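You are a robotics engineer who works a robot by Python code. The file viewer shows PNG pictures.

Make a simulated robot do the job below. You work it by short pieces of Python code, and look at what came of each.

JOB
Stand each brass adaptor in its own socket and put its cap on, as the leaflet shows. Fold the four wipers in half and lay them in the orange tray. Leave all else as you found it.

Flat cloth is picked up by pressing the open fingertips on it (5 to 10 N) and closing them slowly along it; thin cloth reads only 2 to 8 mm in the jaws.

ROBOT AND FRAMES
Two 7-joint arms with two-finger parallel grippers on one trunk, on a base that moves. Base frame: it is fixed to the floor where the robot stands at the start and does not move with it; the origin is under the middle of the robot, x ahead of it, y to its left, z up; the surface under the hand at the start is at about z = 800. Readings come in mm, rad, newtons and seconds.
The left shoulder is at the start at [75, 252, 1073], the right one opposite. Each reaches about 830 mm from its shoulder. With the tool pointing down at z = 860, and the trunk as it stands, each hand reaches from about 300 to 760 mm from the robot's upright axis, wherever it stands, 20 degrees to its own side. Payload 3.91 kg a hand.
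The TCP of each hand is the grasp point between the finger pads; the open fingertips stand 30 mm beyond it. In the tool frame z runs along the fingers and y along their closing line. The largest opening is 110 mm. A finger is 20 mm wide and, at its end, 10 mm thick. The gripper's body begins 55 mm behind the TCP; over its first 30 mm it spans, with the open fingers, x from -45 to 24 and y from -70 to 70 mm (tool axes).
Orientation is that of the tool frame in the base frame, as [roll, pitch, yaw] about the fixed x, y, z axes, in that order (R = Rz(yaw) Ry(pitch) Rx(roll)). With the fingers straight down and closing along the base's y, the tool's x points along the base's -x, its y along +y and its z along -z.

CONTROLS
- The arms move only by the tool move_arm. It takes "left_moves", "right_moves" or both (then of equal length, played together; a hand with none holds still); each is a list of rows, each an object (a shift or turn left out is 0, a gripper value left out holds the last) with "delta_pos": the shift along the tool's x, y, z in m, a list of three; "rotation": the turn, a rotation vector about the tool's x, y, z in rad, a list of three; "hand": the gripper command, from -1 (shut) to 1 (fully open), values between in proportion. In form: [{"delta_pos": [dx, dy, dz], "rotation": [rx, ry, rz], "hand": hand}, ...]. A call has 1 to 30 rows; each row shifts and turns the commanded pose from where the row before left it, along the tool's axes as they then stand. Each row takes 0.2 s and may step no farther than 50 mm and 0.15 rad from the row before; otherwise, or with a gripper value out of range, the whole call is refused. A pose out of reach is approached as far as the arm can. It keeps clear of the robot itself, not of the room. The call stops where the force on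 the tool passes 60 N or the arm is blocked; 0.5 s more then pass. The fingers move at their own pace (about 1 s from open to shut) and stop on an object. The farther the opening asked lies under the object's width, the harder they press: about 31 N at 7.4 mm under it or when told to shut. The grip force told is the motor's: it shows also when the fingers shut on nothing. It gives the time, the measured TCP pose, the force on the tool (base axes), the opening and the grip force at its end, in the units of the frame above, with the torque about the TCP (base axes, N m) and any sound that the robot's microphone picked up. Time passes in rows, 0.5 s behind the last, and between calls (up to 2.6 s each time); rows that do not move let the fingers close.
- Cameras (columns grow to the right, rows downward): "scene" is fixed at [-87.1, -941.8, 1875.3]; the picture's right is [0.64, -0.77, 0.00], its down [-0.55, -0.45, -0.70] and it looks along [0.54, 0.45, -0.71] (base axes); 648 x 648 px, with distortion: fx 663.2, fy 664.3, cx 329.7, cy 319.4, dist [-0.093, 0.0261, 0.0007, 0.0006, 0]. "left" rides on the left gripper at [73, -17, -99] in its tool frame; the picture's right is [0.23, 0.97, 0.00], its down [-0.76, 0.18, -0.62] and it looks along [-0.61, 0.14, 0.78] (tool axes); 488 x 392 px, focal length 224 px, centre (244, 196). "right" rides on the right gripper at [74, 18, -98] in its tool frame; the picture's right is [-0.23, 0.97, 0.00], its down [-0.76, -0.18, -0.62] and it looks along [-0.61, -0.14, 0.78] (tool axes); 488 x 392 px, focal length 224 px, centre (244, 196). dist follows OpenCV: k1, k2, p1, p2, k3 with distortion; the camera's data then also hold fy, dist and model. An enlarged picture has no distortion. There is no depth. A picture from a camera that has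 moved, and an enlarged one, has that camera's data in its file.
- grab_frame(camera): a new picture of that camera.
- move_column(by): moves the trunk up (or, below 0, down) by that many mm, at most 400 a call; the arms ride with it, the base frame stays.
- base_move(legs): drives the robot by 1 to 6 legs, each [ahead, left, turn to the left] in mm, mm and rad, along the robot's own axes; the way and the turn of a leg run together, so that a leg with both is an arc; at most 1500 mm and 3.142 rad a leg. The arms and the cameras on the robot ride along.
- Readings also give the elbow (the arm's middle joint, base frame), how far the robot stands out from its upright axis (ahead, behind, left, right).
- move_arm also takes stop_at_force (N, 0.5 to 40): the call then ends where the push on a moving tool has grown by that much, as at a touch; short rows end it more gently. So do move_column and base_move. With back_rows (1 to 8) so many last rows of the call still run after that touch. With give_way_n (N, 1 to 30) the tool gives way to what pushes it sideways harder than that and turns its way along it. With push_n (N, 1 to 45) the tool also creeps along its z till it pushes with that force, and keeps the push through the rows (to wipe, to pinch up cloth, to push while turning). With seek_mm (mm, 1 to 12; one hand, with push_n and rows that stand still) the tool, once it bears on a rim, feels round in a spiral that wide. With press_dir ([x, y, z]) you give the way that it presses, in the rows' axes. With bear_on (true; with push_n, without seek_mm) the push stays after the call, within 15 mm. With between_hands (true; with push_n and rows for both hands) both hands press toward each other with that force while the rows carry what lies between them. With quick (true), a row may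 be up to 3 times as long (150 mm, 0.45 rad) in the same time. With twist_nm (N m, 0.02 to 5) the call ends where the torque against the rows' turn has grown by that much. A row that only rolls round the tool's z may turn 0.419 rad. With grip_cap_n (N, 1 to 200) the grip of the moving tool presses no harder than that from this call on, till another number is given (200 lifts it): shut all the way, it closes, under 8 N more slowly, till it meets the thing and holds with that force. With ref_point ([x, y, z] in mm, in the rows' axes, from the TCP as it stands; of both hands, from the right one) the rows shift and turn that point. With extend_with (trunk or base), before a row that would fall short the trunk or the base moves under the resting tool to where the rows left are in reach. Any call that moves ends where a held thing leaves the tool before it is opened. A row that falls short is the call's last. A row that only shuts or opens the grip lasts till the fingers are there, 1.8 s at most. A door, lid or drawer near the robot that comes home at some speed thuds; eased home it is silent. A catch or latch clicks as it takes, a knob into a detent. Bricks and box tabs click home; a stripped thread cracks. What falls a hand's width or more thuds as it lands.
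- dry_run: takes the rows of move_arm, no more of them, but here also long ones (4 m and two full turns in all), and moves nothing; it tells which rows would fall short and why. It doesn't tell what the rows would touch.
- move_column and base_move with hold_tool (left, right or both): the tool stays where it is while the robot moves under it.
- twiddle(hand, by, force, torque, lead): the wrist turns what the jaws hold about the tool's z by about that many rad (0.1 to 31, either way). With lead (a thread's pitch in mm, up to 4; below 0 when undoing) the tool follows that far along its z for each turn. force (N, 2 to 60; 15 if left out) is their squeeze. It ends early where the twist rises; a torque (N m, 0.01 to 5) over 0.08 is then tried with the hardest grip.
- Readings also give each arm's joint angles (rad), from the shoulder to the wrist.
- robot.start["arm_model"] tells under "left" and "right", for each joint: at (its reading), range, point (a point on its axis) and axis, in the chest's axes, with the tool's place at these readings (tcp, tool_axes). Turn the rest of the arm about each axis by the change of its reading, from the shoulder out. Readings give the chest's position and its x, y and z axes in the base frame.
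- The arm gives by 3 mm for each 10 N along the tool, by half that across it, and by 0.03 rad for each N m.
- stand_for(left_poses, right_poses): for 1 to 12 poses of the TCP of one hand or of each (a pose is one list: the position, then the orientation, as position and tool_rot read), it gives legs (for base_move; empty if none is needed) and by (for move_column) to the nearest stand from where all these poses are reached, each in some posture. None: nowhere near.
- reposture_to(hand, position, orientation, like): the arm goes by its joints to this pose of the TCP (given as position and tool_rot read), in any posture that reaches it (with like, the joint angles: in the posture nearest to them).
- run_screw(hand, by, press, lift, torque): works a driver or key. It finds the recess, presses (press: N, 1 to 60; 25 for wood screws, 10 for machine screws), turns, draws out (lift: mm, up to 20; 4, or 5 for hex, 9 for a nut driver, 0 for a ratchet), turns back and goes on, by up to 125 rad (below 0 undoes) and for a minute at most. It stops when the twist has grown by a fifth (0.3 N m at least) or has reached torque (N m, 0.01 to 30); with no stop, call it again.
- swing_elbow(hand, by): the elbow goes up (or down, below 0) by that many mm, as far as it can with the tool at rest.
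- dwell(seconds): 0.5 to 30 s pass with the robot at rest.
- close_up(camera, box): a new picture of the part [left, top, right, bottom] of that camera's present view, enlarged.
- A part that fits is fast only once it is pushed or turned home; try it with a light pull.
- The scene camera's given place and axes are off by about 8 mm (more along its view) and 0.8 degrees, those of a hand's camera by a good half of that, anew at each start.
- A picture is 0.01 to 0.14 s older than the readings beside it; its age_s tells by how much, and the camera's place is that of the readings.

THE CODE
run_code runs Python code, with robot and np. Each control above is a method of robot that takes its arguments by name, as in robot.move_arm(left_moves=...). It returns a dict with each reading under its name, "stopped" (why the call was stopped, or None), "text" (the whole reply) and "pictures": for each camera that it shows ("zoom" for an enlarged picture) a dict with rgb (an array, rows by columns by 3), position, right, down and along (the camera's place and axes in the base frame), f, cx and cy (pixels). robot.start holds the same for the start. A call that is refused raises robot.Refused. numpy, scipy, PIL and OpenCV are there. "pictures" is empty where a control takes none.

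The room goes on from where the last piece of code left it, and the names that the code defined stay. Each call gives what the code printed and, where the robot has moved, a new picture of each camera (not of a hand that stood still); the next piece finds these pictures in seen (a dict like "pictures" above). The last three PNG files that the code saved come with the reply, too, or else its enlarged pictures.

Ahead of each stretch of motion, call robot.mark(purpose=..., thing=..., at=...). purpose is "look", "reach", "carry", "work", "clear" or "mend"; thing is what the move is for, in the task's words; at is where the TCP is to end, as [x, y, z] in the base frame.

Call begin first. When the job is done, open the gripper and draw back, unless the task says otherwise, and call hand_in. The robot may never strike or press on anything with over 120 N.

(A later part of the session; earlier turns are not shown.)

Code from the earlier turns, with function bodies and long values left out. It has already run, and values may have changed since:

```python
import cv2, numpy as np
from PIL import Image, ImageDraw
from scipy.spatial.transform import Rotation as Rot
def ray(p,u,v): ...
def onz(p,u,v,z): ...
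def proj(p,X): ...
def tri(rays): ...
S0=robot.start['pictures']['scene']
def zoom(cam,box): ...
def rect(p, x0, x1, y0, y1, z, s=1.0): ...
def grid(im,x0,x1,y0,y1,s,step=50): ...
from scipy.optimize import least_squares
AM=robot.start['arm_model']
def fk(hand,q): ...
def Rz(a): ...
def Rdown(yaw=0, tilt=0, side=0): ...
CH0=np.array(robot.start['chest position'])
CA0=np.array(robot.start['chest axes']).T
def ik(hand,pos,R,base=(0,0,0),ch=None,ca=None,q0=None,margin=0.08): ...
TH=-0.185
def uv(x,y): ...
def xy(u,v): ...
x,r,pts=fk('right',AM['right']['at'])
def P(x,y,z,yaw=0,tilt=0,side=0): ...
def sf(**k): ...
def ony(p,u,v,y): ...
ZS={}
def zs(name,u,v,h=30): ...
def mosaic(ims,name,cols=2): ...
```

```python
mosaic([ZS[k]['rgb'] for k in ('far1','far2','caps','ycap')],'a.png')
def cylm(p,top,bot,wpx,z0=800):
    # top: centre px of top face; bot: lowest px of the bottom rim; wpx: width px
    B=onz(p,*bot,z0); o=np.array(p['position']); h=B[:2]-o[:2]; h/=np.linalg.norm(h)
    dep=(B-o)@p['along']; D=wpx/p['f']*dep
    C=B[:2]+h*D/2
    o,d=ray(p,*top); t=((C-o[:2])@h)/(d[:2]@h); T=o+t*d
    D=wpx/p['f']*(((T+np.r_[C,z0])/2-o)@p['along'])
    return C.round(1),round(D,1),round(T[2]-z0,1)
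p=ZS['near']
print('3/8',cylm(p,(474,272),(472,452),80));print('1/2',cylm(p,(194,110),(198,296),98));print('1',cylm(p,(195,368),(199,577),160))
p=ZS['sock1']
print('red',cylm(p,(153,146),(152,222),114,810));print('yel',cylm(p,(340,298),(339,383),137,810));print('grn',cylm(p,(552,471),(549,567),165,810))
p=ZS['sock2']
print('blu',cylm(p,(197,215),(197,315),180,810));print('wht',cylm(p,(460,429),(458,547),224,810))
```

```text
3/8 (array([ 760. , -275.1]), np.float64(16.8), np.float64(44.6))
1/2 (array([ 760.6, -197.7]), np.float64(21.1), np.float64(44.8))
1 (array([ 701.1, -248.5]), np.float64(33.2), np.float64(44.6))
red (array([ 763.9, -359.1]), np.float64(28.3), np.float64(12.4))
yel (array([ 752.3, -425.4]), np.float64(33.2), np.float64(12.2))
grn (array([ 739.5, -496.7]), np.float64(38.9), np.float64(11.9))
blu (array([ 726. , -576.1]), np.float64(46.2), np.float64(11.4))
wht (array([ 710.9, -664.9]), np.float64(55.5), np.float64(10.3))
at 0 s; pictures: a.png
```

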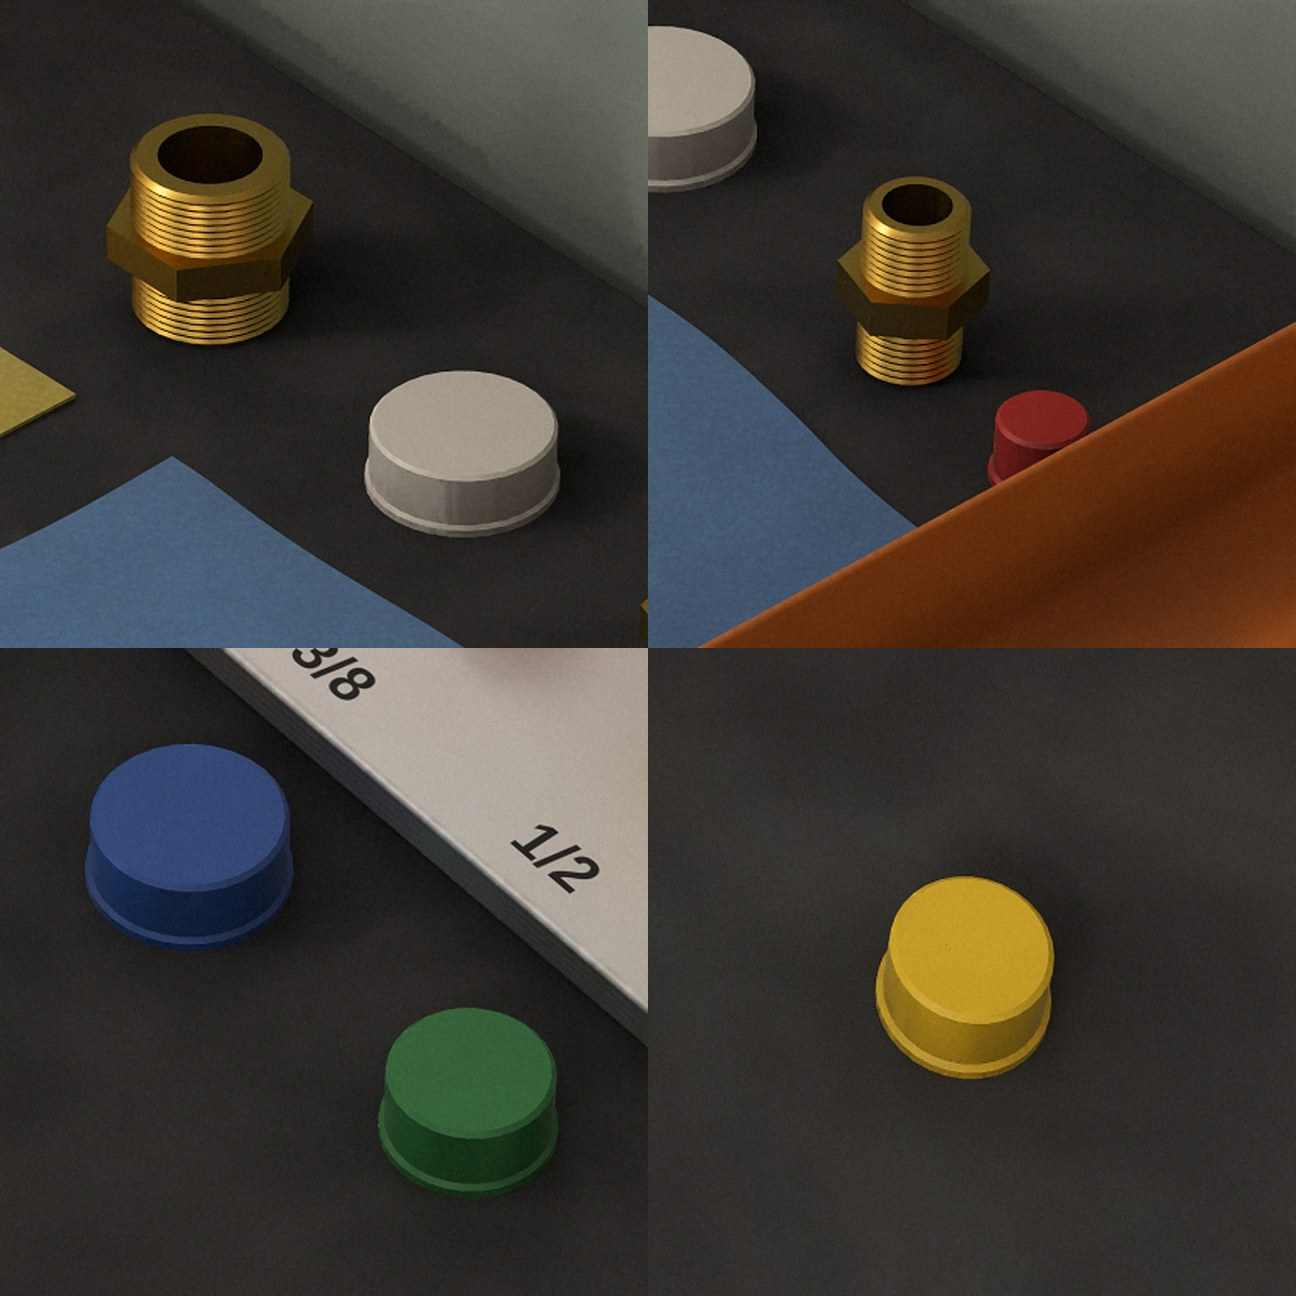

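```python
p=ZS['far1'];print('1 1/4',cylm(p,(210,154),(210,344),159));print('wcap',cylm(p,(463,424),(463,537),194))
p=ZS['far2'];print('3/4',cylm(p,(917-648,204),(908-648,385),107));print('rcap top',onz(p,1042-648,417,817), 94/p['f']*((onz(p,1042-648,417,817)-p['position'])@p['along']))
p=ZS['caps'];print('bcap',cylm(p,(190,815-648),(189,950-648),206));print('gcap',cylm(p,(470,1070-648),(468,1198-648),179))
p=ZS['ycap'];print('ycap',cylm(p,(972-648,946-648),(966-648,1078-648),173))
p=ZS['near']; a=onz(p,455,597,810); o,d=ray(p,455,627); t=((a[:2]-o[:2])@d[:2])/(d[:2]@d[:2]); print('plate thickness',810-(o+t*d)[2])
near=[P(760,-275,860,TH),P(760,-198,860,TH),P(701,-248,860,TH),P(764,-359,875,TH),P(752,-425,875,TH),P(726,-576,875,TH)]
print(sf(right_poses=near))
far=[P(1135,62,860,0.3,0.2),P(1085,-140,860,0,0),P(1115,-35,835,0.2,0.2),P(1070,-190,835,0,0),P(764,-359,900,-0.5),P(739,-497,875,-0.5),P(711,-665,875,-0.5),P(470,-690,835,-0.8),P(643,-437,835,-0.5)]
print(sf(right_poses=far))
print(sf(right_poses=far+[P(660,-352,835,-0.5)]))
for b in [(225,-150,0),(250,-170,TH),(200,-170,TH),(250,-100,0),(300,0,0.262),(300,-100,0)]:
    print(b)
    for pp in near:
        q,e,el=ik('right',pp[:3],Rdown(TH),base=b); print('  ',q.round(2),round(e,1),el.round())
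```

```text
1 1/4 (array([1142. ,   63.2]), np.float64(41.8), np.float64(44.7))
wcap (array([1120.7,  -39.1]), np.float64(49.7), np.float64(17.2))
3/4 (array([1087.9, -142.5]), np.float64(26.3), np.float64(44.9))
rcap top [1069.11  -194.832  817.   ] 22.692795107062867
bcap (array([ 662.3, -356.4]), np.float64(41.1), np.float64(17.3))
gcap (array([ 645.6, -440. ]), np.float64(34.5), np.float64(17.6))
ycap (array([ 474.9, -690.4]), np.float64(29.2), np.float64(17.2))
plate thickness 8.97153321243104
legs: [[225.0, -75.0, 0.0]] by: 0.0
legs: [[450.0, 75.0, 0.0], [0.0, 0.0, 0.262]] by: 100.0
legs: [[450.0, 75.0, 0.0], [0.0, 0.0, 0.262]] by: 100.0
(225, -150, 0)
   [-1.07  2.49  1.57  1.8   1.51 -1.43  1.33] 33.2 [ 582. -581. 1059.]
   [-1.07  2.49  1.55  1.89  1.49 -1.26  1.42] 83.4 [ 582. -581. 1058.]
   [-1.07  2.49  1.56  1.98  1.5  -1.44  1.51] 33.0 [ 582. -581. 1058.]
   [-0.7   2.49  1.09  1.71  1.8  -1.27  1.14] 0.0 [ 570. -584. 1149.]
   [-0.4   2.49  0.65  1.77  2.01 -1.03  0.94] 0.0 [ 538. -591. 1213.]
   [-0.23  2.19  0.43  1.74  1.96 -1.09  0.62] 0.0 [ 462. -667. 1197.]
(250, -170, -0.185)
   [-1.07  2.49  1.54  1.95  1.47 -1.18  1.31] 105.7 [ 521. -660. 1058.]
   [-1.07  2.49  1.51  2.03  1.44 -1.02  1.39] 156.9 [ 521. -660. 1057.]
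   [-1.07  2.49  1.53  2.1   1.46 -1.19  1.45] 103.1 [ 521. -660. 1058.]
   [-1.05  2.49  1.57  1.83  1.53 -1.37  1.18] 56.3 [ 522. -660. 1066.]
   [-1.04  2.49  1.57  1.73  1.55 -1.51  1.08] 14.6 [ 522. -660. 1068.]
   [-0.39  2.46  0.59  1.69  2.06 -1.03  0.63] 0.0 [ 470. -667. 1211.]
(200, -170, -0.185)
   [-1.07  2.49  1.54  1.86  1.47 -1.11  1.22] 127.1 [ 471. -660. 1058.]
   [-1.07  2.49  1.51  1.95  1.44 -0.96  1.32] 176.3 [ 471. -660. 1057.]
   [-1.07  2.49  1.53  2.    1.46 -1.13  1.35] 119.8 [ 471. -660. 1058.]
   [-1.05  2.49  1.57  1.74  1.52 -1.29  1.09] 80.7 [ 472. -660. 1065.]
   [-1.04  2.49  1.57  1.64  1.54 -1.42  0.98] 41.3 [ 472. -660. 1068.]
   [-0.59  2.49  0.83  1.45  2.   -1.18  0.58] 0.0 [ 449. -662. 1171.]
(250, -100, 0)
   [-0.83  2.49  1.26  1.81  1.67 -1.34  1.31] 0.0 [ 603. -532. 1116.]
   [-1.07  2.49  1.56  1.89  1.5  -1.4   1.42] 42.3 [ 607. -531. 1058.]
   [-0.82  2.49  1.27  2.02  1.63 -1.34  1.52] 0.0 [ 603. -532. 1119.]
   [-0.4   2.49  0.68  1.83  1.98 -1.03  1.02] 0.0 [ 563. -540. 1214.]
   [-0.29  2.38  0.51  1.85  1.99 -1.    0.87] 0.0 [ 530. -571. 1221.]
   [-0.13  2.05  0.35  1.74  1.9  -1.15  0.52] 0.0 [ 448. -643. 1182.]
(300, 0, 0.262)
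   [ 0.11  1.9   0.2   2.26  1.64 -1.19  1.23] 0.0 [ 591. -507. 1163.]
   [-0.14  2.21  0.41  2.28  1.73 -0.98  1.45] 0.0 [ 654. -435. 1217.]
   [ 0.13  1.92  0.18  2.43  1.63 -1.17  1.4 ] 10.3 [ 591. -505. 1170.]
   [-0.09  1.4   0.71  2.17  1.49 -1.69  0.93] 0.0 [ 520. -545. 1030.]
   [ 0.65  2.19 -0.64  2.09  1.97 -0.88  0.59] 0.0 [ 517. -494. 1253.]
   [ 0.75  2.21 -1.    1.76  2.25 -0.86 -0.03] 0.0 [ 492. -501. 1252.]
(300, -100, 0)
   [-0.63  2.49  1.02  2.01  1.73 -1.17  1.43] 0.0 [ 640. -535. 1165.]
   [-1.07  2.49  1.56  2.02  1.5  -1.45  1.55] 29.3 [ 657. -531. 1058.]
   [-0.69  2.49  1.12  2.21  1.65 -1.22  1.66] 0.0 [ 644. -534. 1152.]
   [-0.27  2.48  0.55  2.03  1.96 -0.93  1.12] 0.0 [ 591. -545. 1241.]
   [-0.19  2.29  0.46  2.05  1.89 -1.    0.99] 0.0 [ 549. -595. 1224.]
   [ 0.12  1.87  0.2   1.92  1.76 -1.25  0.6 ] 0.0 [ 446. -668. 1157.]
at 0 s; pictures: scene
```

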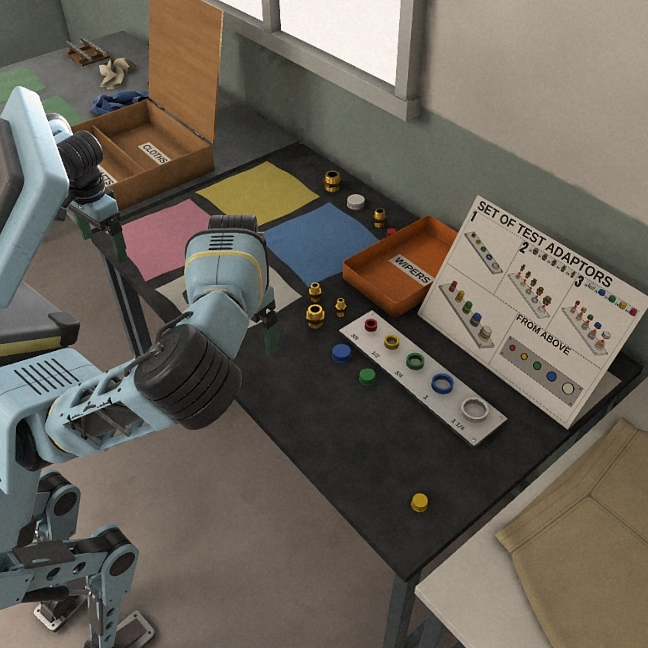

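```python
rng=np.random.default_rng(0)
def iks(hand,pos,R,base=(0,0,0),n=25,**k):
    m=AM[hand]; lo,hi=np.array(m['range']).T; out=[]
    for i in range(n):
        q,e,el=ik(hand,pos,R,base=base,q0=rng.uniform(lo+.2,hi-.2),**k)
        if e<1: out.append((q,el,np.min(np.minimum(q-lo,hi-q))))
    return out
b=(230,-20,0.2)
for s in sorted(iks('right',(760,-275,960),Rdown(TH),b,n=60),key=lambda s:-s[2])[:25]: print(s[0].round(2),s[1].round(),round(s[2],2))
```

```text
[-0.35  2.04  0.98  1.93 -1.3   1.49 -2.03] [ 553. -504. 1166.] 0.52
[-0.28  2.06  0.89  1.93  1.87 -1.45  1.1 ] [ 551. -500. 1178.] 0.5
[-0.27  2.07  0.87  1.93  1.87 -1.44  1.1 ] [ 551. -500. 1180.] 0.5
[-0.11  2.16  0.63  1.93 -1.17  1.32 -2.09] [ 545. -486. 1216.] 0.41
[-0.1   2.16  0.63  1.93  1.97 -1.31  1.05] [ 545. -486. 1217.] 0.41
[ 2.53  1.15 -1.83  1.93 -1.38  1.62 -2.  ] [ 560. -509. 1130.] 0.39
[ 2.6   1.15 -1.93  1.93 -1.36  1.58 -2.  ] [ 558. -508. 1140.] 0.36
[ 2.63  1.14 -1.96  1.93  1.79 -1.57  1.13] [ 557. -508. 1143.] 0.34
[ 2.25  1.17 -1.5   1.93  1.69 -1.73  1.16] [ 566. -509. 1096.] 0.27
[ 0.02  2.3   0.4   1.93 -1.04  1.16 -2.17] [ 538. -460. 1259.] 0.27
[ 2.22  1.16 -1.45  1.93  1.68 -1.75  1.16] [ 567. -509. 1092.] 0.26
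[ 2.2   1.16 -1.43  1.93 -1.47  1.76 -1.98] [ 567. -509. 1090.] 0.25
[ 0.04  2.32  0.38  1.93  2.12 -1.14  0.96] [ 538. -457. 1263.] 0.25
[ 0.04  2.32  0.37  1.93 -1.02  1.14 -2.19] [ 537. -455. 1265.] 0.24
[ 2.75  1.12 -2.11  1.93  1.83 -1.51  1.12] [ 554. -505. 1160.] 0.22
[ 0.06  2.35  0.34  1.93  2.16 -1.11  0.94] [ 536. -449. 1272.] 0.21
[ 2.04  1.15 -1.23  1.93 -1.51  1.83 -1.97] [ 571. -506. 1070.] 0.18
[ 1.93  1.13 -1.09  1.93  1.6  -1.88  1.17] [ 574. -502. 1055.] 0.12
[ 0.09  2.45  0.23  1.93 -0.88  1.02 -2.28] [ 533. -426. 1295.] 0.11
[ 2.88  1.07 -2.28  1.93  1.88 -1.44  1.1 ] [ 551. -500. 1182.] 0.09
[ 0.1   2.48  0.2   1.93 -0.85  1.   -2.31] [ 533. -420. 1300.] 0.09
[ 0.1   2.49  0.2   1.93  2.3  -0.99  0.83] [ 533. -418. 1302.] 0.08
[ 1.85  1.11 -0.99  1.93  1.57 -1.93  1.17] [ 577. -499. 1043.] 0.08
[ 1.85  1.11 -0.99  1.93  1.57 -1.93  1.17] [ 577. -499. 1043.] 0.08
[ 1.85  1.11 -0.99  1.93  1.57 -1.93  1.17] [ 577. -499. 1043.] 0.08
at 0 s; pictures: none, as the robot has not moved
```

```python
robot.mark(purpose='reach',thing='brass adaptors',at=[435,-314,1152])
r=robot.move_column(by=100); print(r['text'])
ST=r
```

```text
time_s: 1.8
left_position: [420.1, 88.2, 1152.5]
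left_tool_rot: [3.14, -0.005, 3.133]
left_ft_force: [-0.2, 0.0, -0.2]
left_torque: [0.01, -0.02, 0.01]
left_opening: 110.0
left_grasp_force: 0.1
left_joint angles: [2.07, 0.431, -1.187, 1.843, 1.798, -1.957, 1.466]
left_elbow: [364.0, 365.9, 1222.1]
right_position: [435.9, -314.3, 1149.9]
right_tool_rot: [3.142, -0.002, 3.135]
right_ft_force: [0.2, -0.5, 0.2]
right_torque: [0.07, 0.03, 0.0]
right_opening: 110.0
right_grasp_force: 0.1
right_joint angles: [-0.044, 2.346, 0.567, 1.902, 2.231, -1.356, 0.653]
right_elbow: [179.0, -478.9, 1387.9]
trunk travel left (down, up): [-437.0, 78.0]
robot x, y, heading: [0.2, 2.3, 0.005]
stands out: [490.0, 280.0, 440.0, 560.0]
chest position: [34.8, 0.1, 1185.1]
chest axes: [[0.9235, 0.0, -0.3835], [0.0, 1.0, 0.0], [0.3835, 0.0, 0.9235]]
at 2 s; pictures: scene, right, left
```

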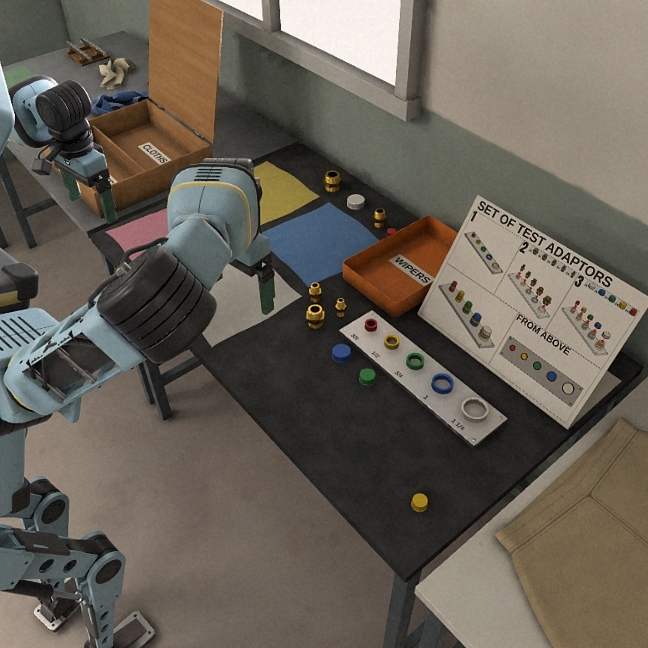

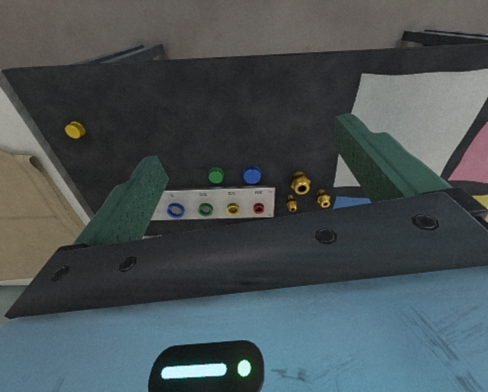

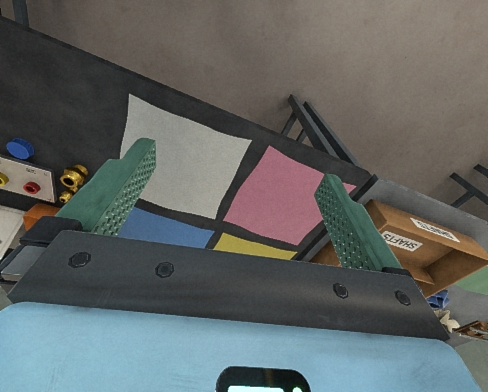

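```python
CH=np.array(r['chest position']);CA=np.array(r['chest axes']).T
V={}   # stored views
def pose(hand,r=None):
    r=r or ST
    return np.array(r[hand+'_position'],float),Rot.from_euler('xyz',r[hand+'_tool_rot']).as_matrix()
def view(name,cam,box):
    rr=robot.close_up(camera=cam,box=[int(round(b)) for b in box]); p=dict(rr['pictures']['zoom'])
    if cam!='scene': p['T']=pose(cam,rr if cam+'_position' in rr else ST)
    p['cam']=cam; V[name]=p; return p
p=view('r1a','right',[270,160,350,224]); print(p['rgb'].shape,p['f'],p['T'],p['position'],p['right'])
p=view('r1b','right',[160,155,280,251])
p=view('r1c','right',[50,110,100,150])
view('l1a','left',[0,130,100,210]); view('l1b','left',[100,80,370,270])
mosaic([V[k]['rgb'] for k in ('r1a','r1b','r1c','l1a')],'a.png')
qB=np.array([2.4,1.15,-1.85,1.93,1.77,-1.6,1.14])
T={'a38':(760,-275,860,TH,0),'a12':(760,-198,860,TH,0),'a1':(701,-248,860,TH,0),'a1hi':(701,-248,960,TH,0),'red':(764,-359,900,TH,0),'blue':(726,-576,875,TH,0),'white':(711,-665,875,TH,0),'ycap':(475,-690,835,TH,0),'bcap':(662,-356,835,TH,0),'gcap':(645,-440,835,TH,0),'a34':(1088,-142,860,TH,0),'rcap':(1069,-195,835,TH,0),'wcap':(1120,-39,835,0,0),'a114':(1142,63,860,0.3,0)}
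lo,hi=np.array(AM['right']['range']).T
for b in [(250,-40,0.15),(375,75,0.262),(450,75,0.262),(440,130,0.4)]:
    print(b,uv(*b[:2]))
    for n,t in T.items():
        q,e,el=ik('right',t[:3],Rdown(t[3],t[4]),base=b,ch=CH,ca=CA,q0=qB,margin=0.03); print('  ',n,q.round(2),round(e,1),el.round())
```

```text
(392, 488, 3) 1364.3 (array([ 435.9, -314.3, 1149.9]), array([[-1.   ,  0.007, -0.002],
       [ 0.007,  1.   , -0.   ],
       [ 0.002, -0.   , -1.   ]])) [ 362.7 -296.5 1248.6] [ 0.233  0.973 -0.   ]
(250, -40, 0.15) [253.092   6.669]
   a38 [ 1.99  0.96 -2.    1.83  1.48 -1.18  1.22] 0.0 [ 590. -503. 1171.]
   a12 [ 1.96  0.77 -1.95  1.8   1.48 -1.2   1.38] 0.0 [ 627. -452. 1165.]
   a1 [ 1.98  0.98 -2.    2.05  1.37 -1.2   1.44] 0.0 [ 585. -509. 1168.]
   a1hi [ 2.19  1.03 -1.93  2.13  1.58 -1.37  1.41] 0.0 [ 571. -521. 1211.]
   red [ 2.1   1.16 -2.01  1.82  1.55 -1.25  0.99] 0.0 [ 540. -549. 1187.]
   blue [ 2.14  1.51 -2.09  1.56  1.59 -1.22  0.37] 0.0 [ 437. -601. 1171.]
   white [ 2.13  1.54 -2.1   1.3   1.68 -1.22  0.08] 0.0 [ 427. -604. 1168.]
   ycap [ 2.05  2.2  -2.06  1.75  1.44 -1.17 -0.08] 0.0 [ 211. -588. 1149.]
   bcap [ 2.    1.31 -2.13  2.13  1.28 -1.13  1.22] 0.0 [ 497. -576. 1165.]
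   gcap [ 2.06  1.55 -2.18  2.08  1.31 -1.13  0.93] 0.0 [ 424. -604. 1164.]
   a34 [ 1.77  0.06 -1.54  0.19  1.49 -1.08  0.48] 95.6 [ 663. -221. 1114.]
   rcap [ 1.75  0.12 -1.71  0.19  1.66 -1.08  0.41] 79.5 [ 664. -243. 1102.]
   wcap [ 1.73 -0.06 -1.52  0.19  1.41 -0.93  0.42] 142.5 [ 651. -185. 1103.]
   a114 [ 1.69 -0.19 -0.73  0.19  0.62 -0.93  0.18] 182.4 [ 642. -152. 1113.]
(375, 75, 0.262) [354.805 142.7  ]
   a38 [ 2.1   1.72 -2.16  2.29  1.24 -1.24  1.08] 0.0 [ 557. -482. 1158.]
   a12 [ 2.05  1.46 -2.16  2.36  1.21 -1.22  1.41] 0.0 [ 636. -456. 1166.]
   a1 [ 2.03  1.78 -2.18  2.48  1.12 -1.26  1.23] 2.0 [ 536. -485. 1158.]
   a1hi [ 1.86  1.83 -1.61  2.48  1.56 -1.49  1.1 ] 24.7 [ 524. -487. 1182.]
   red [ 2.15  1.93 -2.    2.17  1.37 -1.4   0.72] 0.0 [ 489. -487. 1148.]
   blue [ 2.13  2.08 -1.97  1.57  1.49 -1.32 -0.03] 0.0 [ 442. -483. 1143.]
   white [ 2.2   1.99 -2.01  1.17  1.57 -1.33 -0.36] 0.0 [ 471. -486. 1139.]
   ycap [ 2.12  2.45 -1.99  1.23  1.56 -1.23 -0.74] 0.0 [ 326. -440. 1129.]
   bcap [ 1.91  2.13 -2.14  2.34  1.13 -1.13  0.76] 0.0 [ 419. -481. 1169.]
   gcap [ 1.95  2.28 -2.09  2.15  1.27 -1.12  0.39] 0.0 [ 372. -466. 1166.]
   a34 [ 1.86  0.62 -1.87  0.83  1.75 -1.26  0.64] 0.0 [ 811. -245. 1140.]
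   rcap [ 1.84  0.75 -1.89  0.94  1.74 -1.19  0.61] 0.0 [ 796. -287. 1135.]
   wcap [ 1.75  0.17 -1.81  0.19  1.8  -1.28  0.28] 10.2 [ 811.  -96. 1099.]
   a114 [ 1.79  0.03 -1.73  0.19  1.69 -1.23  0.13] 40.2 [ 803.  -50. 1113.]
(450, 75, 0.262) [428.525 156.496]
   a38 [ 1.96  1.9  -2.13  2.48  1.12 -1.24  1.1 ] 3.0 [ 569. -488. 1162.]
   a12 [ 2.08  1.56 -2.29  2.48  1.15 -1.22  1.44] 22.6 [ 682. -468. 1161.]
   a1 [ 0.8   1.85 -1.27  2.48  1.18 -0.85  1.22] 44.7 [ 635. -476. 1240.]
   a1hi [ 1.42  2.02 -1.35  2.48  1.74 -1.28  0.87] 71.8 [ 553. -482. 1244.]
   red [ 2.07  2.17 -1.96  2.37  1.31 -1.4   0.68] 0.0 [ 485. -477. 1149.]
   blue [ 2.06  2.28 -1.92  1.72  1.46 -1.31 -0.09] 0.0 [ 450. -466. 1148.]
   white [ 2.13  2.19 -1.93  1.32  1.53 -1.33 -0.4 ] 0.0 [ 479. -475. 1140.]
   ycap [ 2.03  2.54 -2.04  1.19  1.69 -1.15 -0.91] 0.0 [ 373. -425. 1147.]
   bcap [ 1.68  2.29 -2.15  2.47  1.01 -0.94  0.75] 0.0 [ 447. -464. 1218.]
   gcap [ 1.71  2.42 -2.1   2.24  1.25 -0.91  0.33] 0.0 [ 407. -445. 1222.]
   a34 [ 1.95  0.85 -1.95  1.35  1.65 -1.19  0.94] 0.0 [ 859. -316. 1162.]
   rcap [ 1.92  0.97 -1.99  1.41  1.62 -1.12  0.88] 0.0 [ 837. -350. 1157.]
   wcap [ 1.85  0.53 -1.89  1.04  1.68 -1.2   0.77] 0.0 [ 892. -216. 1134.]
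   a114 [ 1.84  0.19 -1.84  0.62  1.74 -1.3   0.38] 0.0 [ 893. -102. 1127.]
(440, 130, 0.4) [408.579 208.718]
   a38 [ 1.91  2.28 -2.06  2.4   1.19 -1.19  0.77] 0.0 [ 510. -406. 1175.]
   a12 [ 1.5   1.98 -1.84  2.48  1.15 -1.02  1.17] 15.8 [ 621. -411. 1217.]
   a1 [ 1.29  2.21 -1.9   2.48  1.12 -0.73  0.96] 20.2 [ 567. -399. 1279.]
   a1hi [ 1.72  2.5  -1.65  2.48  1.66 -1.31  0.53] 44.4 [ 452. -382. 1234.]
   red [ 2.01  2.43 -1.88  2.21  1.37 -1.37  0.39] 0.0 [ 464. -391. 1157.]
   blue [ 2.08  2.37 -1.89  1.41  1.53 -1.32 -0.35] 0.0 [ 486. -398. 1143.]
   white [ 2.18  2.18 -1.93  0.86  1.6  -1.35 -0.72] 0.0 [ 550. -410. 1131.]
   ycap [ 2.25  2.39 -1.95  0.45  1.64 -1.31 -1.33] 0.0 [ 488. -392. 1103.]
   bcap [ 1.41  2.4  -2.13  2.28  1.22 -0.6   0.52] 0.0 [ 496. -385. 1284.]
   gcap [ 1.64  2.54 -2.14  2.01  1.5  -0.78  0.01] 0.0 [ 438. -373. 1244.]
   a34 [ 2.    1.16 -2.02  1.44  1.64 -1.16  0.85] 0.0 [ 846. -292. 1170.]
   rcap [ 1.98  1.27 -2.07  1.46  1.64 -1.09  0.76] 0.0 [ 823. -318. 1165.]
   wcap [ 1.89  0.88 -1.95  1.24  1.67 -1.15  0.75] 0.0 [ 894. -209. 1149.]
   a114 [ 1.89  0.62 -1.88  1.03  1.7  -1.24  0.5 ] 0.0 [ 917. -125. 1147.]
at 2 s; pictures: a.png
```

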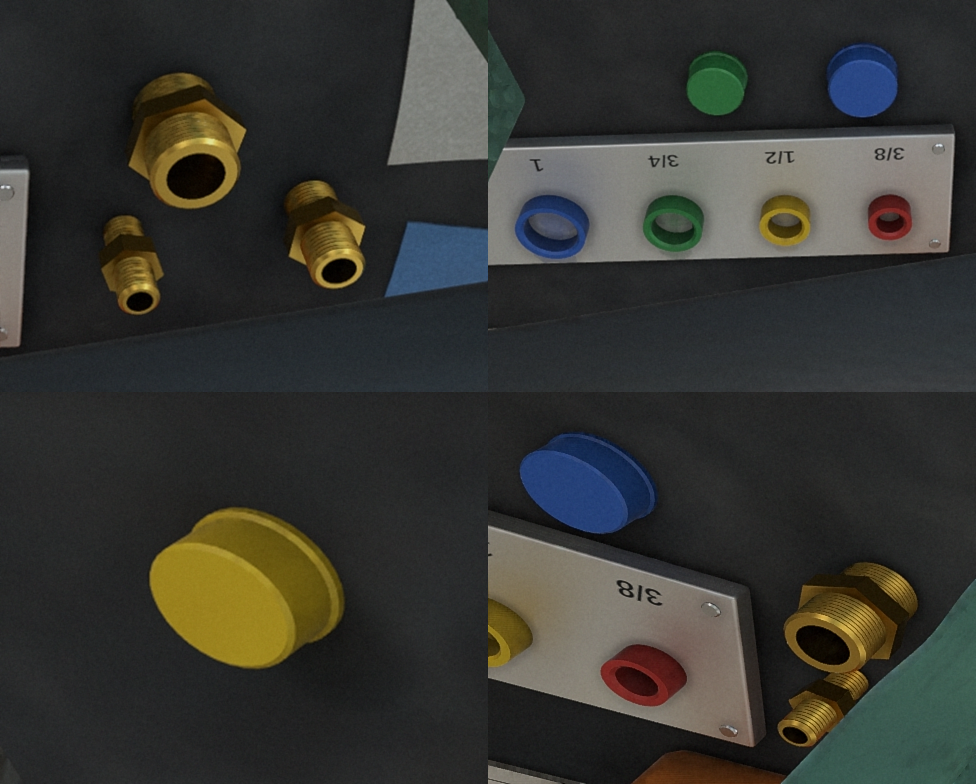

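```python
a=view('f110L','right',[110,140,190,204]); b=view('f110R','right',[315,100,395,164])
def toolcam(p):
    t,R=p['T']; q=dict(p)
    q['position']=R.T@(np.array(p['position'])-t)
    for k in('right','down','along'): q[k]=R.T@np.array(p[k])
    return q
def up(im,s=2): return cv2.resize(im,None,fx=s,fy=s,interpolation=cv2.INTER_CUBIC)
def bright(im,g=0.6): return (255*(im/255.)**g).astype(np.uint8)
ims=[]
for p,sg in((a,-1),(b,1)):
    q=toolcam(p); im=bright(p['rgb']).copy()
    print(q['position'],q['right'],q['down'],q['along'])
    pts=proj(q,[[10,sg*55,30],[-10,sg*55,30],[-10,sg*65,30],[10,sg*65,30],[10,sg*55,0],[-10,sg*55,0]])
    for u,v in pts: cv2.circle(im,(int(u),int(v)),3,(255,0,0),1)
    print(pts); ims.append(im)
mosaic([up(i,1.4) for i in ims],'a.png')
```

```text
[ 73.513  17.277 -98.56 ] [-0.226  0.974 -0.   ] [-0.762 -0.177 -0.623] [-0.607 -0.14   0.782]
[[304.664 170.145]
 [381.45  311.94 ]
 [303.582 327.054]
 [221.242 187.798]
 [209.147 340.625]
 [307.401 491.55 ]]
[ 73.513  17.277 -98.56 ] [-0.226  0.974 -0.   ] [-0.762 -0.177 -0.623] [-0.607 -0.14   0.782]
[[ 87.431 195.49 ]
 [ 86.44  370.479]
 [183.435 351.652]
 [193.325 173.081]
 [198.317 343.338]
 [186.151 537.213]]
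at 2 s; pictures: a.png
```

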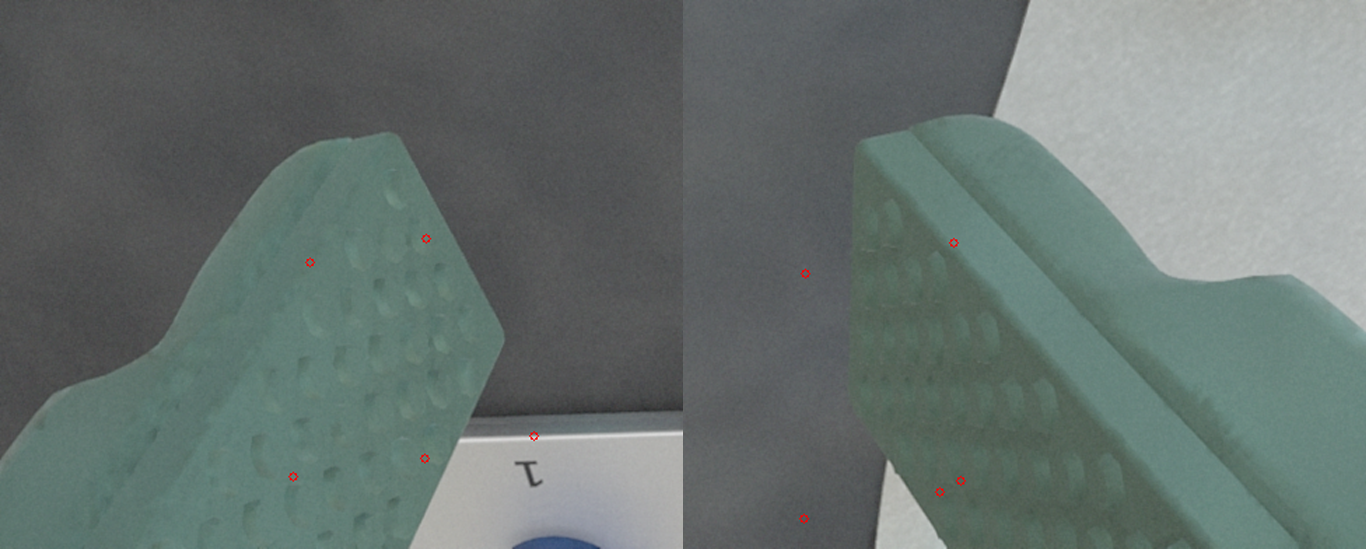

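```python
CAL={'right':np.zeros(6),'left':np.zeros(6)}
def corr(p,c=None):
    # corrected camera (base frame)
    if p.get('cam','scene')=='scene': return p
    c=CAL[p['cam']] if c is None else c
    t,R=p['T']; q=dict(p); dR=R@Rot.from_rotvec(c[3:]).as_matrix()@R.T
    q['position']=np.array(p['position'])+R@c[:3]
    for k in('right','down','along'): q[k]=dR@np.array(p[k])
    return q
FO=[('f110L',[10,-55,30],(284.5,93.0)),('f110L',[-10,-55,30],(361.5,241.4)),('f110R',[10,55,30],(124,100.5)),('f110R',[-10,55,30],(118,289))]
def fres(c,FO=FO):
    return np.concatenate([proj(toolcam(corr(V[n],c)),X)[0]-np.array(u) for n,X,u in FO])
s=least_squares(lambda c:np.r_[fres(c)/3,c[:3]/6,c[3:]/0.006],np.zeros(6)); print(s.x,fres(s.x))
from scipy.ndimage import map_coordinates,gaussian_filter
def circ(C,r,n=72,a=None):
    a=np.linspace(0,2*np.pi,n,endpoint=False) if a is None else a
    return np.stack([C[0]+r*np.cos(a),C[1]+r*np.sin(a),np.full(len(a),C[2])],1)
def edges(p,C,r,w=1.5,chan=None,sign=1,arc=None,n=72,minq=0.3,sig=1.0):
    # edge pixels near the projected circle; sign=+1: value grows outward. arc=(centre,half) relative to direction away from camera
    im=p['rgb'].astype(float); g=im.mean(2) if chan is None else im@np.array(chan,float)
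    g=gaussian_filter(g,sig)
    h=np.array(C[:2])-np.array(p['position'])[:2]; a0=np.arctan2(h[1],h[0])
    a=a0+(np.linspace(0,2*np.pi,n,endpoint=False) if arc is None else np.linspace(arc[0]-arc[1],arc[0]+arc[1],n))
    ds=np.linspace(-w,w,61); U=np.stack([proj(p,circ(C,r+d,a=a)) for d in ds],1)
    val=map_coordinates(g,[U[...,1],U[...,0]],order=1,mode='nearest')
    gr=np.gradient(val,axis=1); gr=np.abs(gr) if sign==0 else gr*sign
    k=gr[:,1:-1].argmax(1)+1; st=gr[np.arange(n),k]
    u=U[np.arange(n),k]; ok=(st>minq*np.median(st))&(k>1)&(k<59)&(u[:,0]>1)&(u[:,1]>1)&(u[:,0]<g.shape[1]-2)&(u[:,1]<g.shape[0]-2)
    return u[ok]
def onzs(p,U,z):
    if 'dist' in p and p['dist'] is not None and np.any(p['dist']): return np.array([onz(p,u,v,z) for u,v in U])
    d=np.array(p['along'])+np.outer((U[:,0]-p['cx'])/p['f'],p['right'])+np.outer((U[:,1]-p['cy'])/p.get('fy',p['f']),p['down'])
    o=np.array(p['position']); return o+d*((z-o[2])/d[:,2])[:,None]
def fitc(p,C,r,fixr=False,ws=(3,1.5,0.8),**k):
    C=np.array(C,float)
    for w in ws:
        U=edges(p,C,r,w=w,**k); X=onzs(p,U,C[2])[:,:2]
        s=least_squares(lambda x:np.hypot(X[:,0]-x[0],X[:,1]-x[1])-(r if fixr else x[2]),[C[0],C[1],r],loss='cauchy',f_scale=0.15)
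        C[:2]=s.x[:2]; r=r if fixr else s.x[2]
    good=np.abs(s.fun)<0.35
    return C,r,U[good],float(np.sqrt(np.mean(s.fun[good]**2))),float(good.mean())
def draw(p,items,pts=None,g=0.7):
    im=bright(p['rgb'],g).copy()
    for C,r in items:
        cv2.polylines(im,[(proj(p,circ(C,r))*16).astype(np.int32)],True,(255,0,255),1,cv2.LINE_AA,4)
    if pts is not None:
        for u,v in pts: cv2.circle(im,(int(round(u)),int(round(v))),1,(0,255,255),-1)
    return im
for c in (np.zeros(6),s.x):
    p=corr(V['r1a'],c)
    for n,(u,v,rr) in dict(a1=(196,177,11),a38=(140,300,5.3),a12=(339,270,6.7)).items():
        C,r_,U,e,g=fitc(p,onz(p,u,v,845),rr); print(n,C,round(r_,2),round(e,2),g)
p=ZS['near']
for n,(u,v,rr) in dict(a1=(195,368,11),a38=(474,272,5.3),a12=(194,110,6.7)).items():
    C,r_,U,e,g=fitc(p,onz(p,u,v,845),rr); print('scene',n,C,round(r_,2),round(e,2),g)
```

```text
[-9.338 -2.784  1.343  0.002 -0.003 -0.004] [-1.545 -2.694  3.065  3.537 -1.041 -2.051 -0.124  1.869]
a1 [ 684.009 -239.499  845.   ] 10.59 0.13 0.9722222222222222
a38 [ 741.068 -265.761  845.   ] 5.11 0.13 0.9861111111111112
a12 [ 743.116 -188.838  845.   ] 6.53 0.12 0.9305555555555556
a1 [ 693.649 -241.885  845.   ] 10.58 0.13 0.9583333333333334
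a38 [ 750.92  -267.876  845.   ] 5.11 0.13 0.9861111111111112
a12 [ 752.546 -191.052  845.   ] 6.53 0.12 0.9444444444444444
scene a1 [ 700.76  -248.898  845.   ] 10.82 0.06 1.0
scene a38 [ 759.438 -275.209  845.   ] 5.36 0.06 1.0
scene a12 [ 760.307 -197.89   845.   ] 6.81 0.07 1.0
at 2 s; pictures: none, as the robot has not moved
```

```python
CAL['right']=s.x.copy()
def leg_to(x,y,h,r=None):
    r=r or ST; bx,by,bh=r['robot x, y, heading']; t=h-bh
    d=Rz(-(bh+t/2))[:2,:2]@np.array([x-bx,y-by]); k=1 if abs(t)<1e-6 else (t/2)/np.sin(t/2)
    return [float(d[0]*k),float(d[1]*k),float(t)]
def show(r,hands=('right',)):
    s='t=%.1f stopped=%s'%(r['time_s'],r['stopped'])
    for h in hands:
        if h+'_position' in r:
            s+='\n %s p=%s rot=%s F=%s T=%s open=%s grip=%s q=%s'%(h,r[h+'_position'],r[h+'_tool_rot'],r.get(h+'_ft_force'),r.get(h+'_torque'),r.get(h+'_opening'),r.get(h+'_grasp_force'),np.round(r.get(h+'_joint angles'),2))
    known=('time_s','left_','right_','trunk travel','robot x','stands out','chest ')
    ex=[l for l in r['text'].split('\n') if not l.startswith(known) or 'mean' in l]
    if ex: s+='\n '+' | '.join(ex)
    print(s)
def upd(r):
    global ST
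    n=dict(ST); n.update(r); ST=n; return r
robot.mark(purpose='reach',thing='brass adaptor 1',at=[742,-175,1150])
lg=leg_to(240,15,0.262); print(lg)
r=upd(robot.base_move(legs=[lg])); print(r['text'])
```

```text
[240.01669319074352, -19.384599701277658, 0.257]
time_s: 4.0
left_position: [624.8, 202.2, 1153.4]
left_tool_rot: [3.138, -0.003, -2.894]
left_ft_force: [0.5, -0.5, -0.5]
left_torque: [0.07, 0.06, 0.0]
left_opening: 110.0
left_grasp_force: 0.1
left_joint angles: [2.073, 0.431, -1.187, 1.841, 1.798, -1.957, 1.468]
left_elbow: [500.0, 456.0, 1223.2]
right_position: [741.7, -183.0, 1151.2]
right_tool_rot: [3.14, 0.0, -2.894]
right_ft_force: [0.1, 0.1, -0.2]
right_torque: [-0.02, 0.02, -0.01]
right_opening: 110.0
right_grasp_force: 0.1
right_joint angles: [-0.04, 2.344, 0.569, 1.902, 2.231, -1.358, 0.653]
right_elbow: [533.8, -406.9, 1387.8]
trunk travel left (down, up): [-437.0, 77.0]
robot x, y, heading: [240.9, 9.7, 0.256]
stands out: [490.0, 280.0, 440.0, 560.0]
chest position: [274.1, 19.7, 1184.9]
chest axes: [[0.8935, 0.2332, -0.3838], [-0.2526, 0.9676, -0.0001], [0.3713, 0.097, 0.9234]]
at 4 s; pictures: scene, right, left
```

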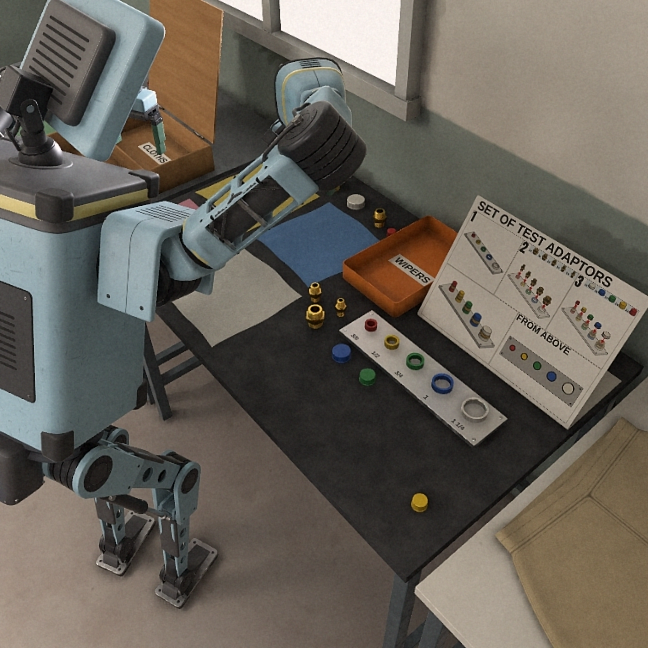

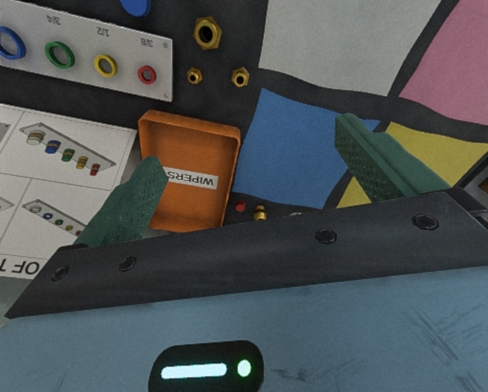

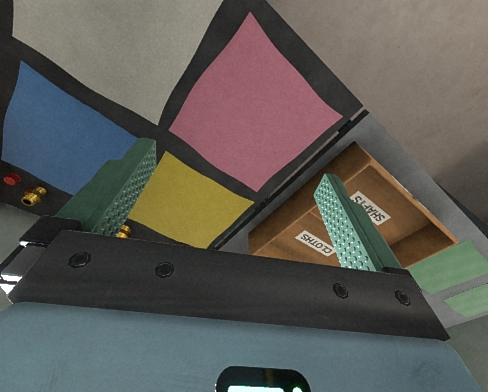

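```python
view('r2a','right',[165,5,275,95]);view('r2b','right',[80,30,170,102]);view('r2c','right',[0,10,90,82]);view('r2d','right',[110,90,310,250]);view('r2e','right',[225,185,285,233])
V['r2']=dict(r['pictures']['right'],T=pose('right'),cam='right');V['l2']=dict(r['pictures']['left'],T=pose('left'),cam='left')
view('l2a','left',[0,0,380,300])
ims=[]
p=corr(V['r2a']);it=[]
OB={}
for n,(x,y,rr) in dict(a1=(693.6,-242,10.8),a38=(751,-268,5.3),a12=(752.5,-191,6.7)).items():
    C,r_,U,e,g=fitc(p,(x,y,845),rr,ws=(5,3,1.5)); print(n,C,round(r_,2),round(e,2),g); it.append((C,r_))
ims.append(draw(p,it))
ims+= [V['r2b']['rgb'],V['r2c']['rgb'],V['r2d']['rgb']]
mosaic(ims,'a.png')
```

```text
Traceback (most recent call last):
  File "code18", line 3, in <module>
    V['r2']=dict(r['pictures']['right'],T=pose('right'),cam='right');V['l2']=dict(r['pictures']['left'],T=pose('left'),cam='left')
                 ~~~~~~~~~~~~~^^^^^^^^^
KeyError: 'right'
at 4 s; pictures: 068_zoom.png, 069_zoom.png, 070_zoom.png
```

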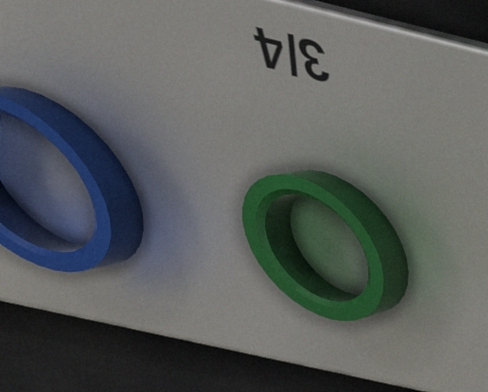

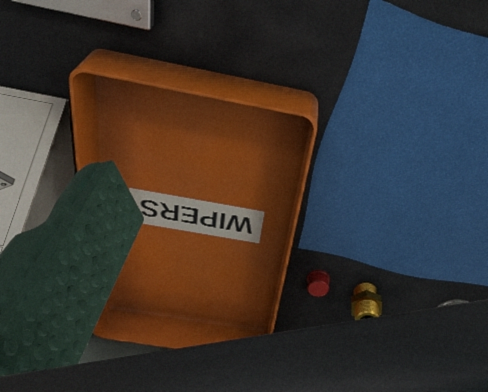

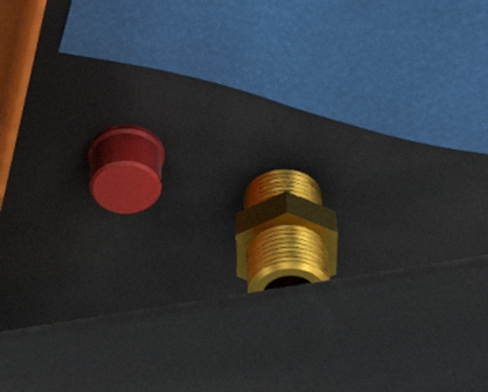

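```python
V['r2']=dict(seen['right'],T=pose('right'),cam='right');V['l2']=dict(seen['left'],T=pose('left'),cam='left')
view('l2a','left',[0,0,380,300])
p=corr(V['r2a']);it=[]
for n,(x,y,rr) in dict(a1=(693.6,-242,10.8),a38=(751,-268,5.3),a12=(752.5,-191,6.7)).items():
    C,r_,U,e,g=fitc(p,(x,y,845),rr,ws=(5,3,1.5)); print(n,C,round(r_,2),round(e,2),g); it.append((C,r_))
mosaic([draw(p,it),V['r2b']['rgb']],'a.png')
print(V['r2a']['T'][0],V['r2a']['position'],V['r2']['position'])
```

```text
a1 [ 697.184 -240.826  845.   ] 10.7 0.08 1.0
a38 [ 755.444 -266.783  845.   ] 5.23 0.1 1.0
a12 [ 756.545 -189.642  845.   ] 6.67 0.09 1.0
[ 741.7 -183.  1151.2] [ 666.  -184.5 1249.9] [ 666.  -184.5 1249.9]
at 4 s; pictures: a.png
```

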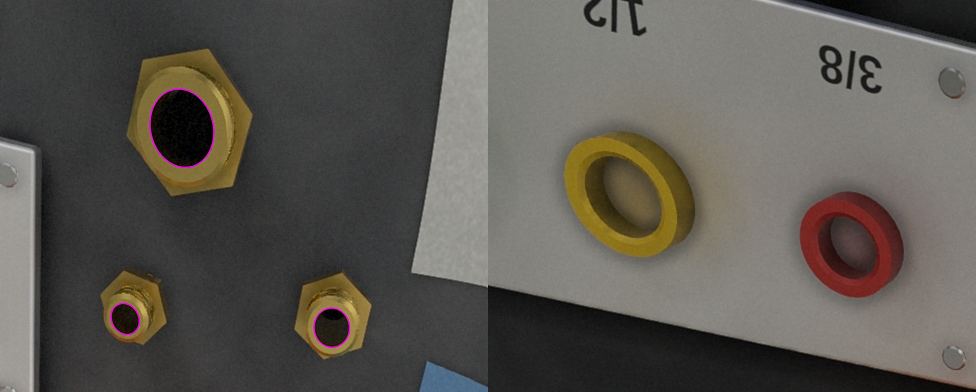

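```python
def chest(r=None):
    r=r or ST; return np.array(r['chest position']),np.array(r['chest axes']).T
def ikn(hand,pos,R,q0=None,margin=0.03):
    c,A=chest(); return ik(hand,pos,R,ch=c,ca=A,q0=ST[hand+'_joint angles'] if q0 is None else q0,margin=margin)
def fkn(hand,q):
    c,A=chest(); x,r,pts=fk(hand,q); return A@x+c,A@r,[A@p+c for p in pts]
q1,e,el=ikn('right',(697,-241,945),Rdown(TH),q0=qB); print(q1,e,el)
q0=np.array(ST['right_joint angles'])
for s_ in np.linspace(0,1,9):
    x,R,pts=fkn('right',q0+(q1-q0)*s_); print(x.round(),R[:,2].round(2),pts[3].round())
```

```text
[ 2.22   1.33  -1.999  2.2    1.514 -1.39   1.302] 0.0003786377630415216 [ 537.815 -499.232 1192.036]
[ 742. -183. 1151.] [-0.  0. -1.] [ 534. -407. 1388.]
[ 740. -281. 1152.] [ 0.06 -0.01 -1.  ] [ 480. -457. 1377.]
[ 723. -350. 1127.] [ 0.07  0.02 -1.  ] [ 437. -498. 1343.]
[ 704. -382. 1083.] [ 0.06  0.08 -0.99] [ 414. -527. 1295.]
[ 693. -377. 1033.] [ 0.03  0.15 -0.99] [ 412. -542. 1244.]
[ 690. -344.  991.] [-0.01  0.2  -0.98] [ 431. -544. 1202.]
[ 691. -300.  962.] [-0.04  0.19 -0.98] [ 465. -535. 1176.]
[ 693. -262.  948.] [-0.05  0.12 -0.99] [ 504. -519. 1172.]
[ 697. -241.  945.] [ 0.  0. -1.] [ 538. -499. 1192.]
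at 4 s; pictures: none, as the robot has not moved
```

```python
def eul(R): return [float(a) for a in Rot.from_matrix(R).as_euler('xyz')]
robot.mark(purpose='reach',thing='brass adaptor 1',at=[697,-241,935])
r=upd(robot.reposture_to(hand='right',position=[697,-241,935],orientation=eul(Rdown(TH)),like=[float(a) for a in q1])); show(r)
```

```text
t=9.3 stopped=None
 right p=[697.5, -240.7, 934.5] rot=[3.138, -0.004, 2.953] F=[0.0, 0.0, 0.0] T=[0.0, 0.02, 0.0] open=110.0 grip=0.1 q=[ 2.11  1.33 -1.92  2.19  1.49 -1.39  1.3 ]
at 9 s; pictures: scene, right
```

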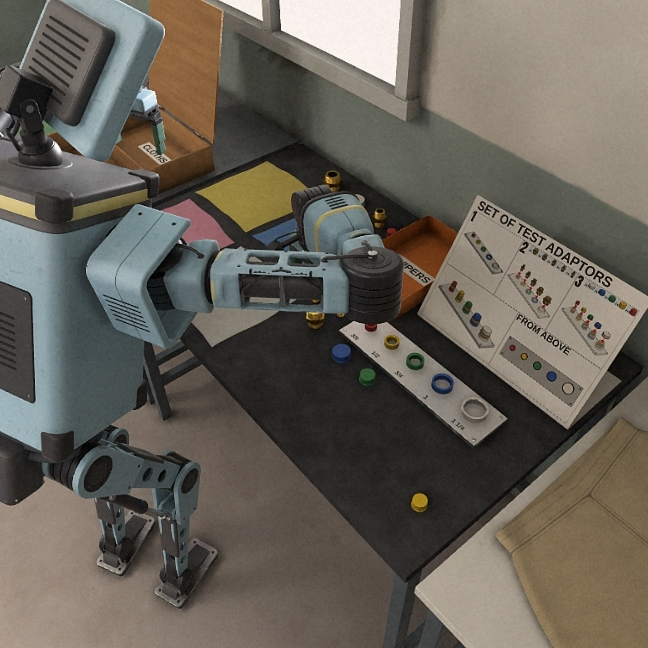

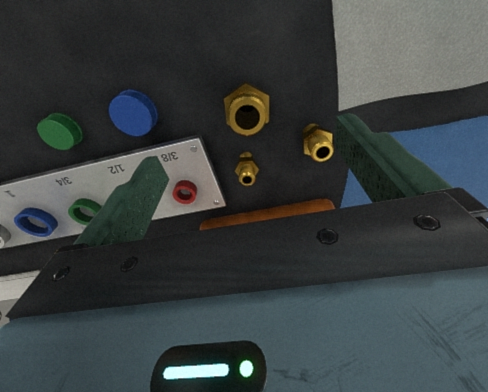

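```python
def vat(name,X,mm=45,cam='right',base=None):
    # enlarged view about the point X, about +-mm wide
    g=robot.grab_frame(camera=cam)['pictures'][cam] if base is None else base
    g=dict(g,cam=cam)
    if cam!='scene': g['T']=pose(cam)
    q=corr(g); u,v=proj(q,X)[0]; dep=(np.array(X)-q['position'])@q['along']
    H,W=g['rgb'].shape[:2]; w=max(mm*g['f']/dep,W/12); h=w*H/W
    u=min(max(u,w),W-w); v=min(max(v,h),H-h)
    return view(name,cam,[u-w,v-h,u+w,v+h])
BORE=dict(a38=5.38,a12=6.81,a34=8.59,a1=10.81,a114=13.62)
AD=dict(a38=16.66,a12=20.96,a34=26.44,a1=33.25,a114=41.91)
OB=dict(a1=np.array([697.2,-240.8,845]),a38=np.array([755.4,-266.8,845]),a12=np.array([756.5,-189.6,845]))
for n in OB: vat('r3'+n,OB[n],30,base=seen['right'])
ims=[]
for z in (845,841):
    Cs={}
    for n in OB:
        p=corr(V['r3'+n]); C,r_,U,e,g=fitc(p,np.r_[OB[n][:2],z],BORE[n],ws=(5,3,1.5)); print(z,n,C,round(r_/BORE[n],3),round(e,2),g); Cs[n]=C
        if z==845: ims.append(draw(p,[(C,r_)]))
    print([round(np.linalg.norm(Cs[a]-Cs[b]),2) for a,b in(('a1','a38'),('a1','a12'),('a38','a12'))])
mosaic(ims,'a.png',3)
```

```text
845 a1 [ 697.911 -238.35   845.   ] 0.986 0.04 1.0
845 a38 [ 755.791 -263.288  845.   ] 0.977 0.04 0.9722222222222222
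845 a12 [ 755.774 -186.954  845.   ] 0.979 0.04 1.0
[np.float64(63.02), np.float64(77.39), np.float64(76.33)]
841 a1 [ 699.214 -238.851  841.   ] 1.007 0.04 1.0
841 a38 [ 758.333 -264.322  841.   ] 0.998 0.04 0.9722222222222222
841 a12 [ 758.311 -186.359  841.   ] 1.0 0.04 1.0
[np.float64(64.37), np.float64(79.04), np.float64(77.96)]
at 9 s; pictures: a.png
```

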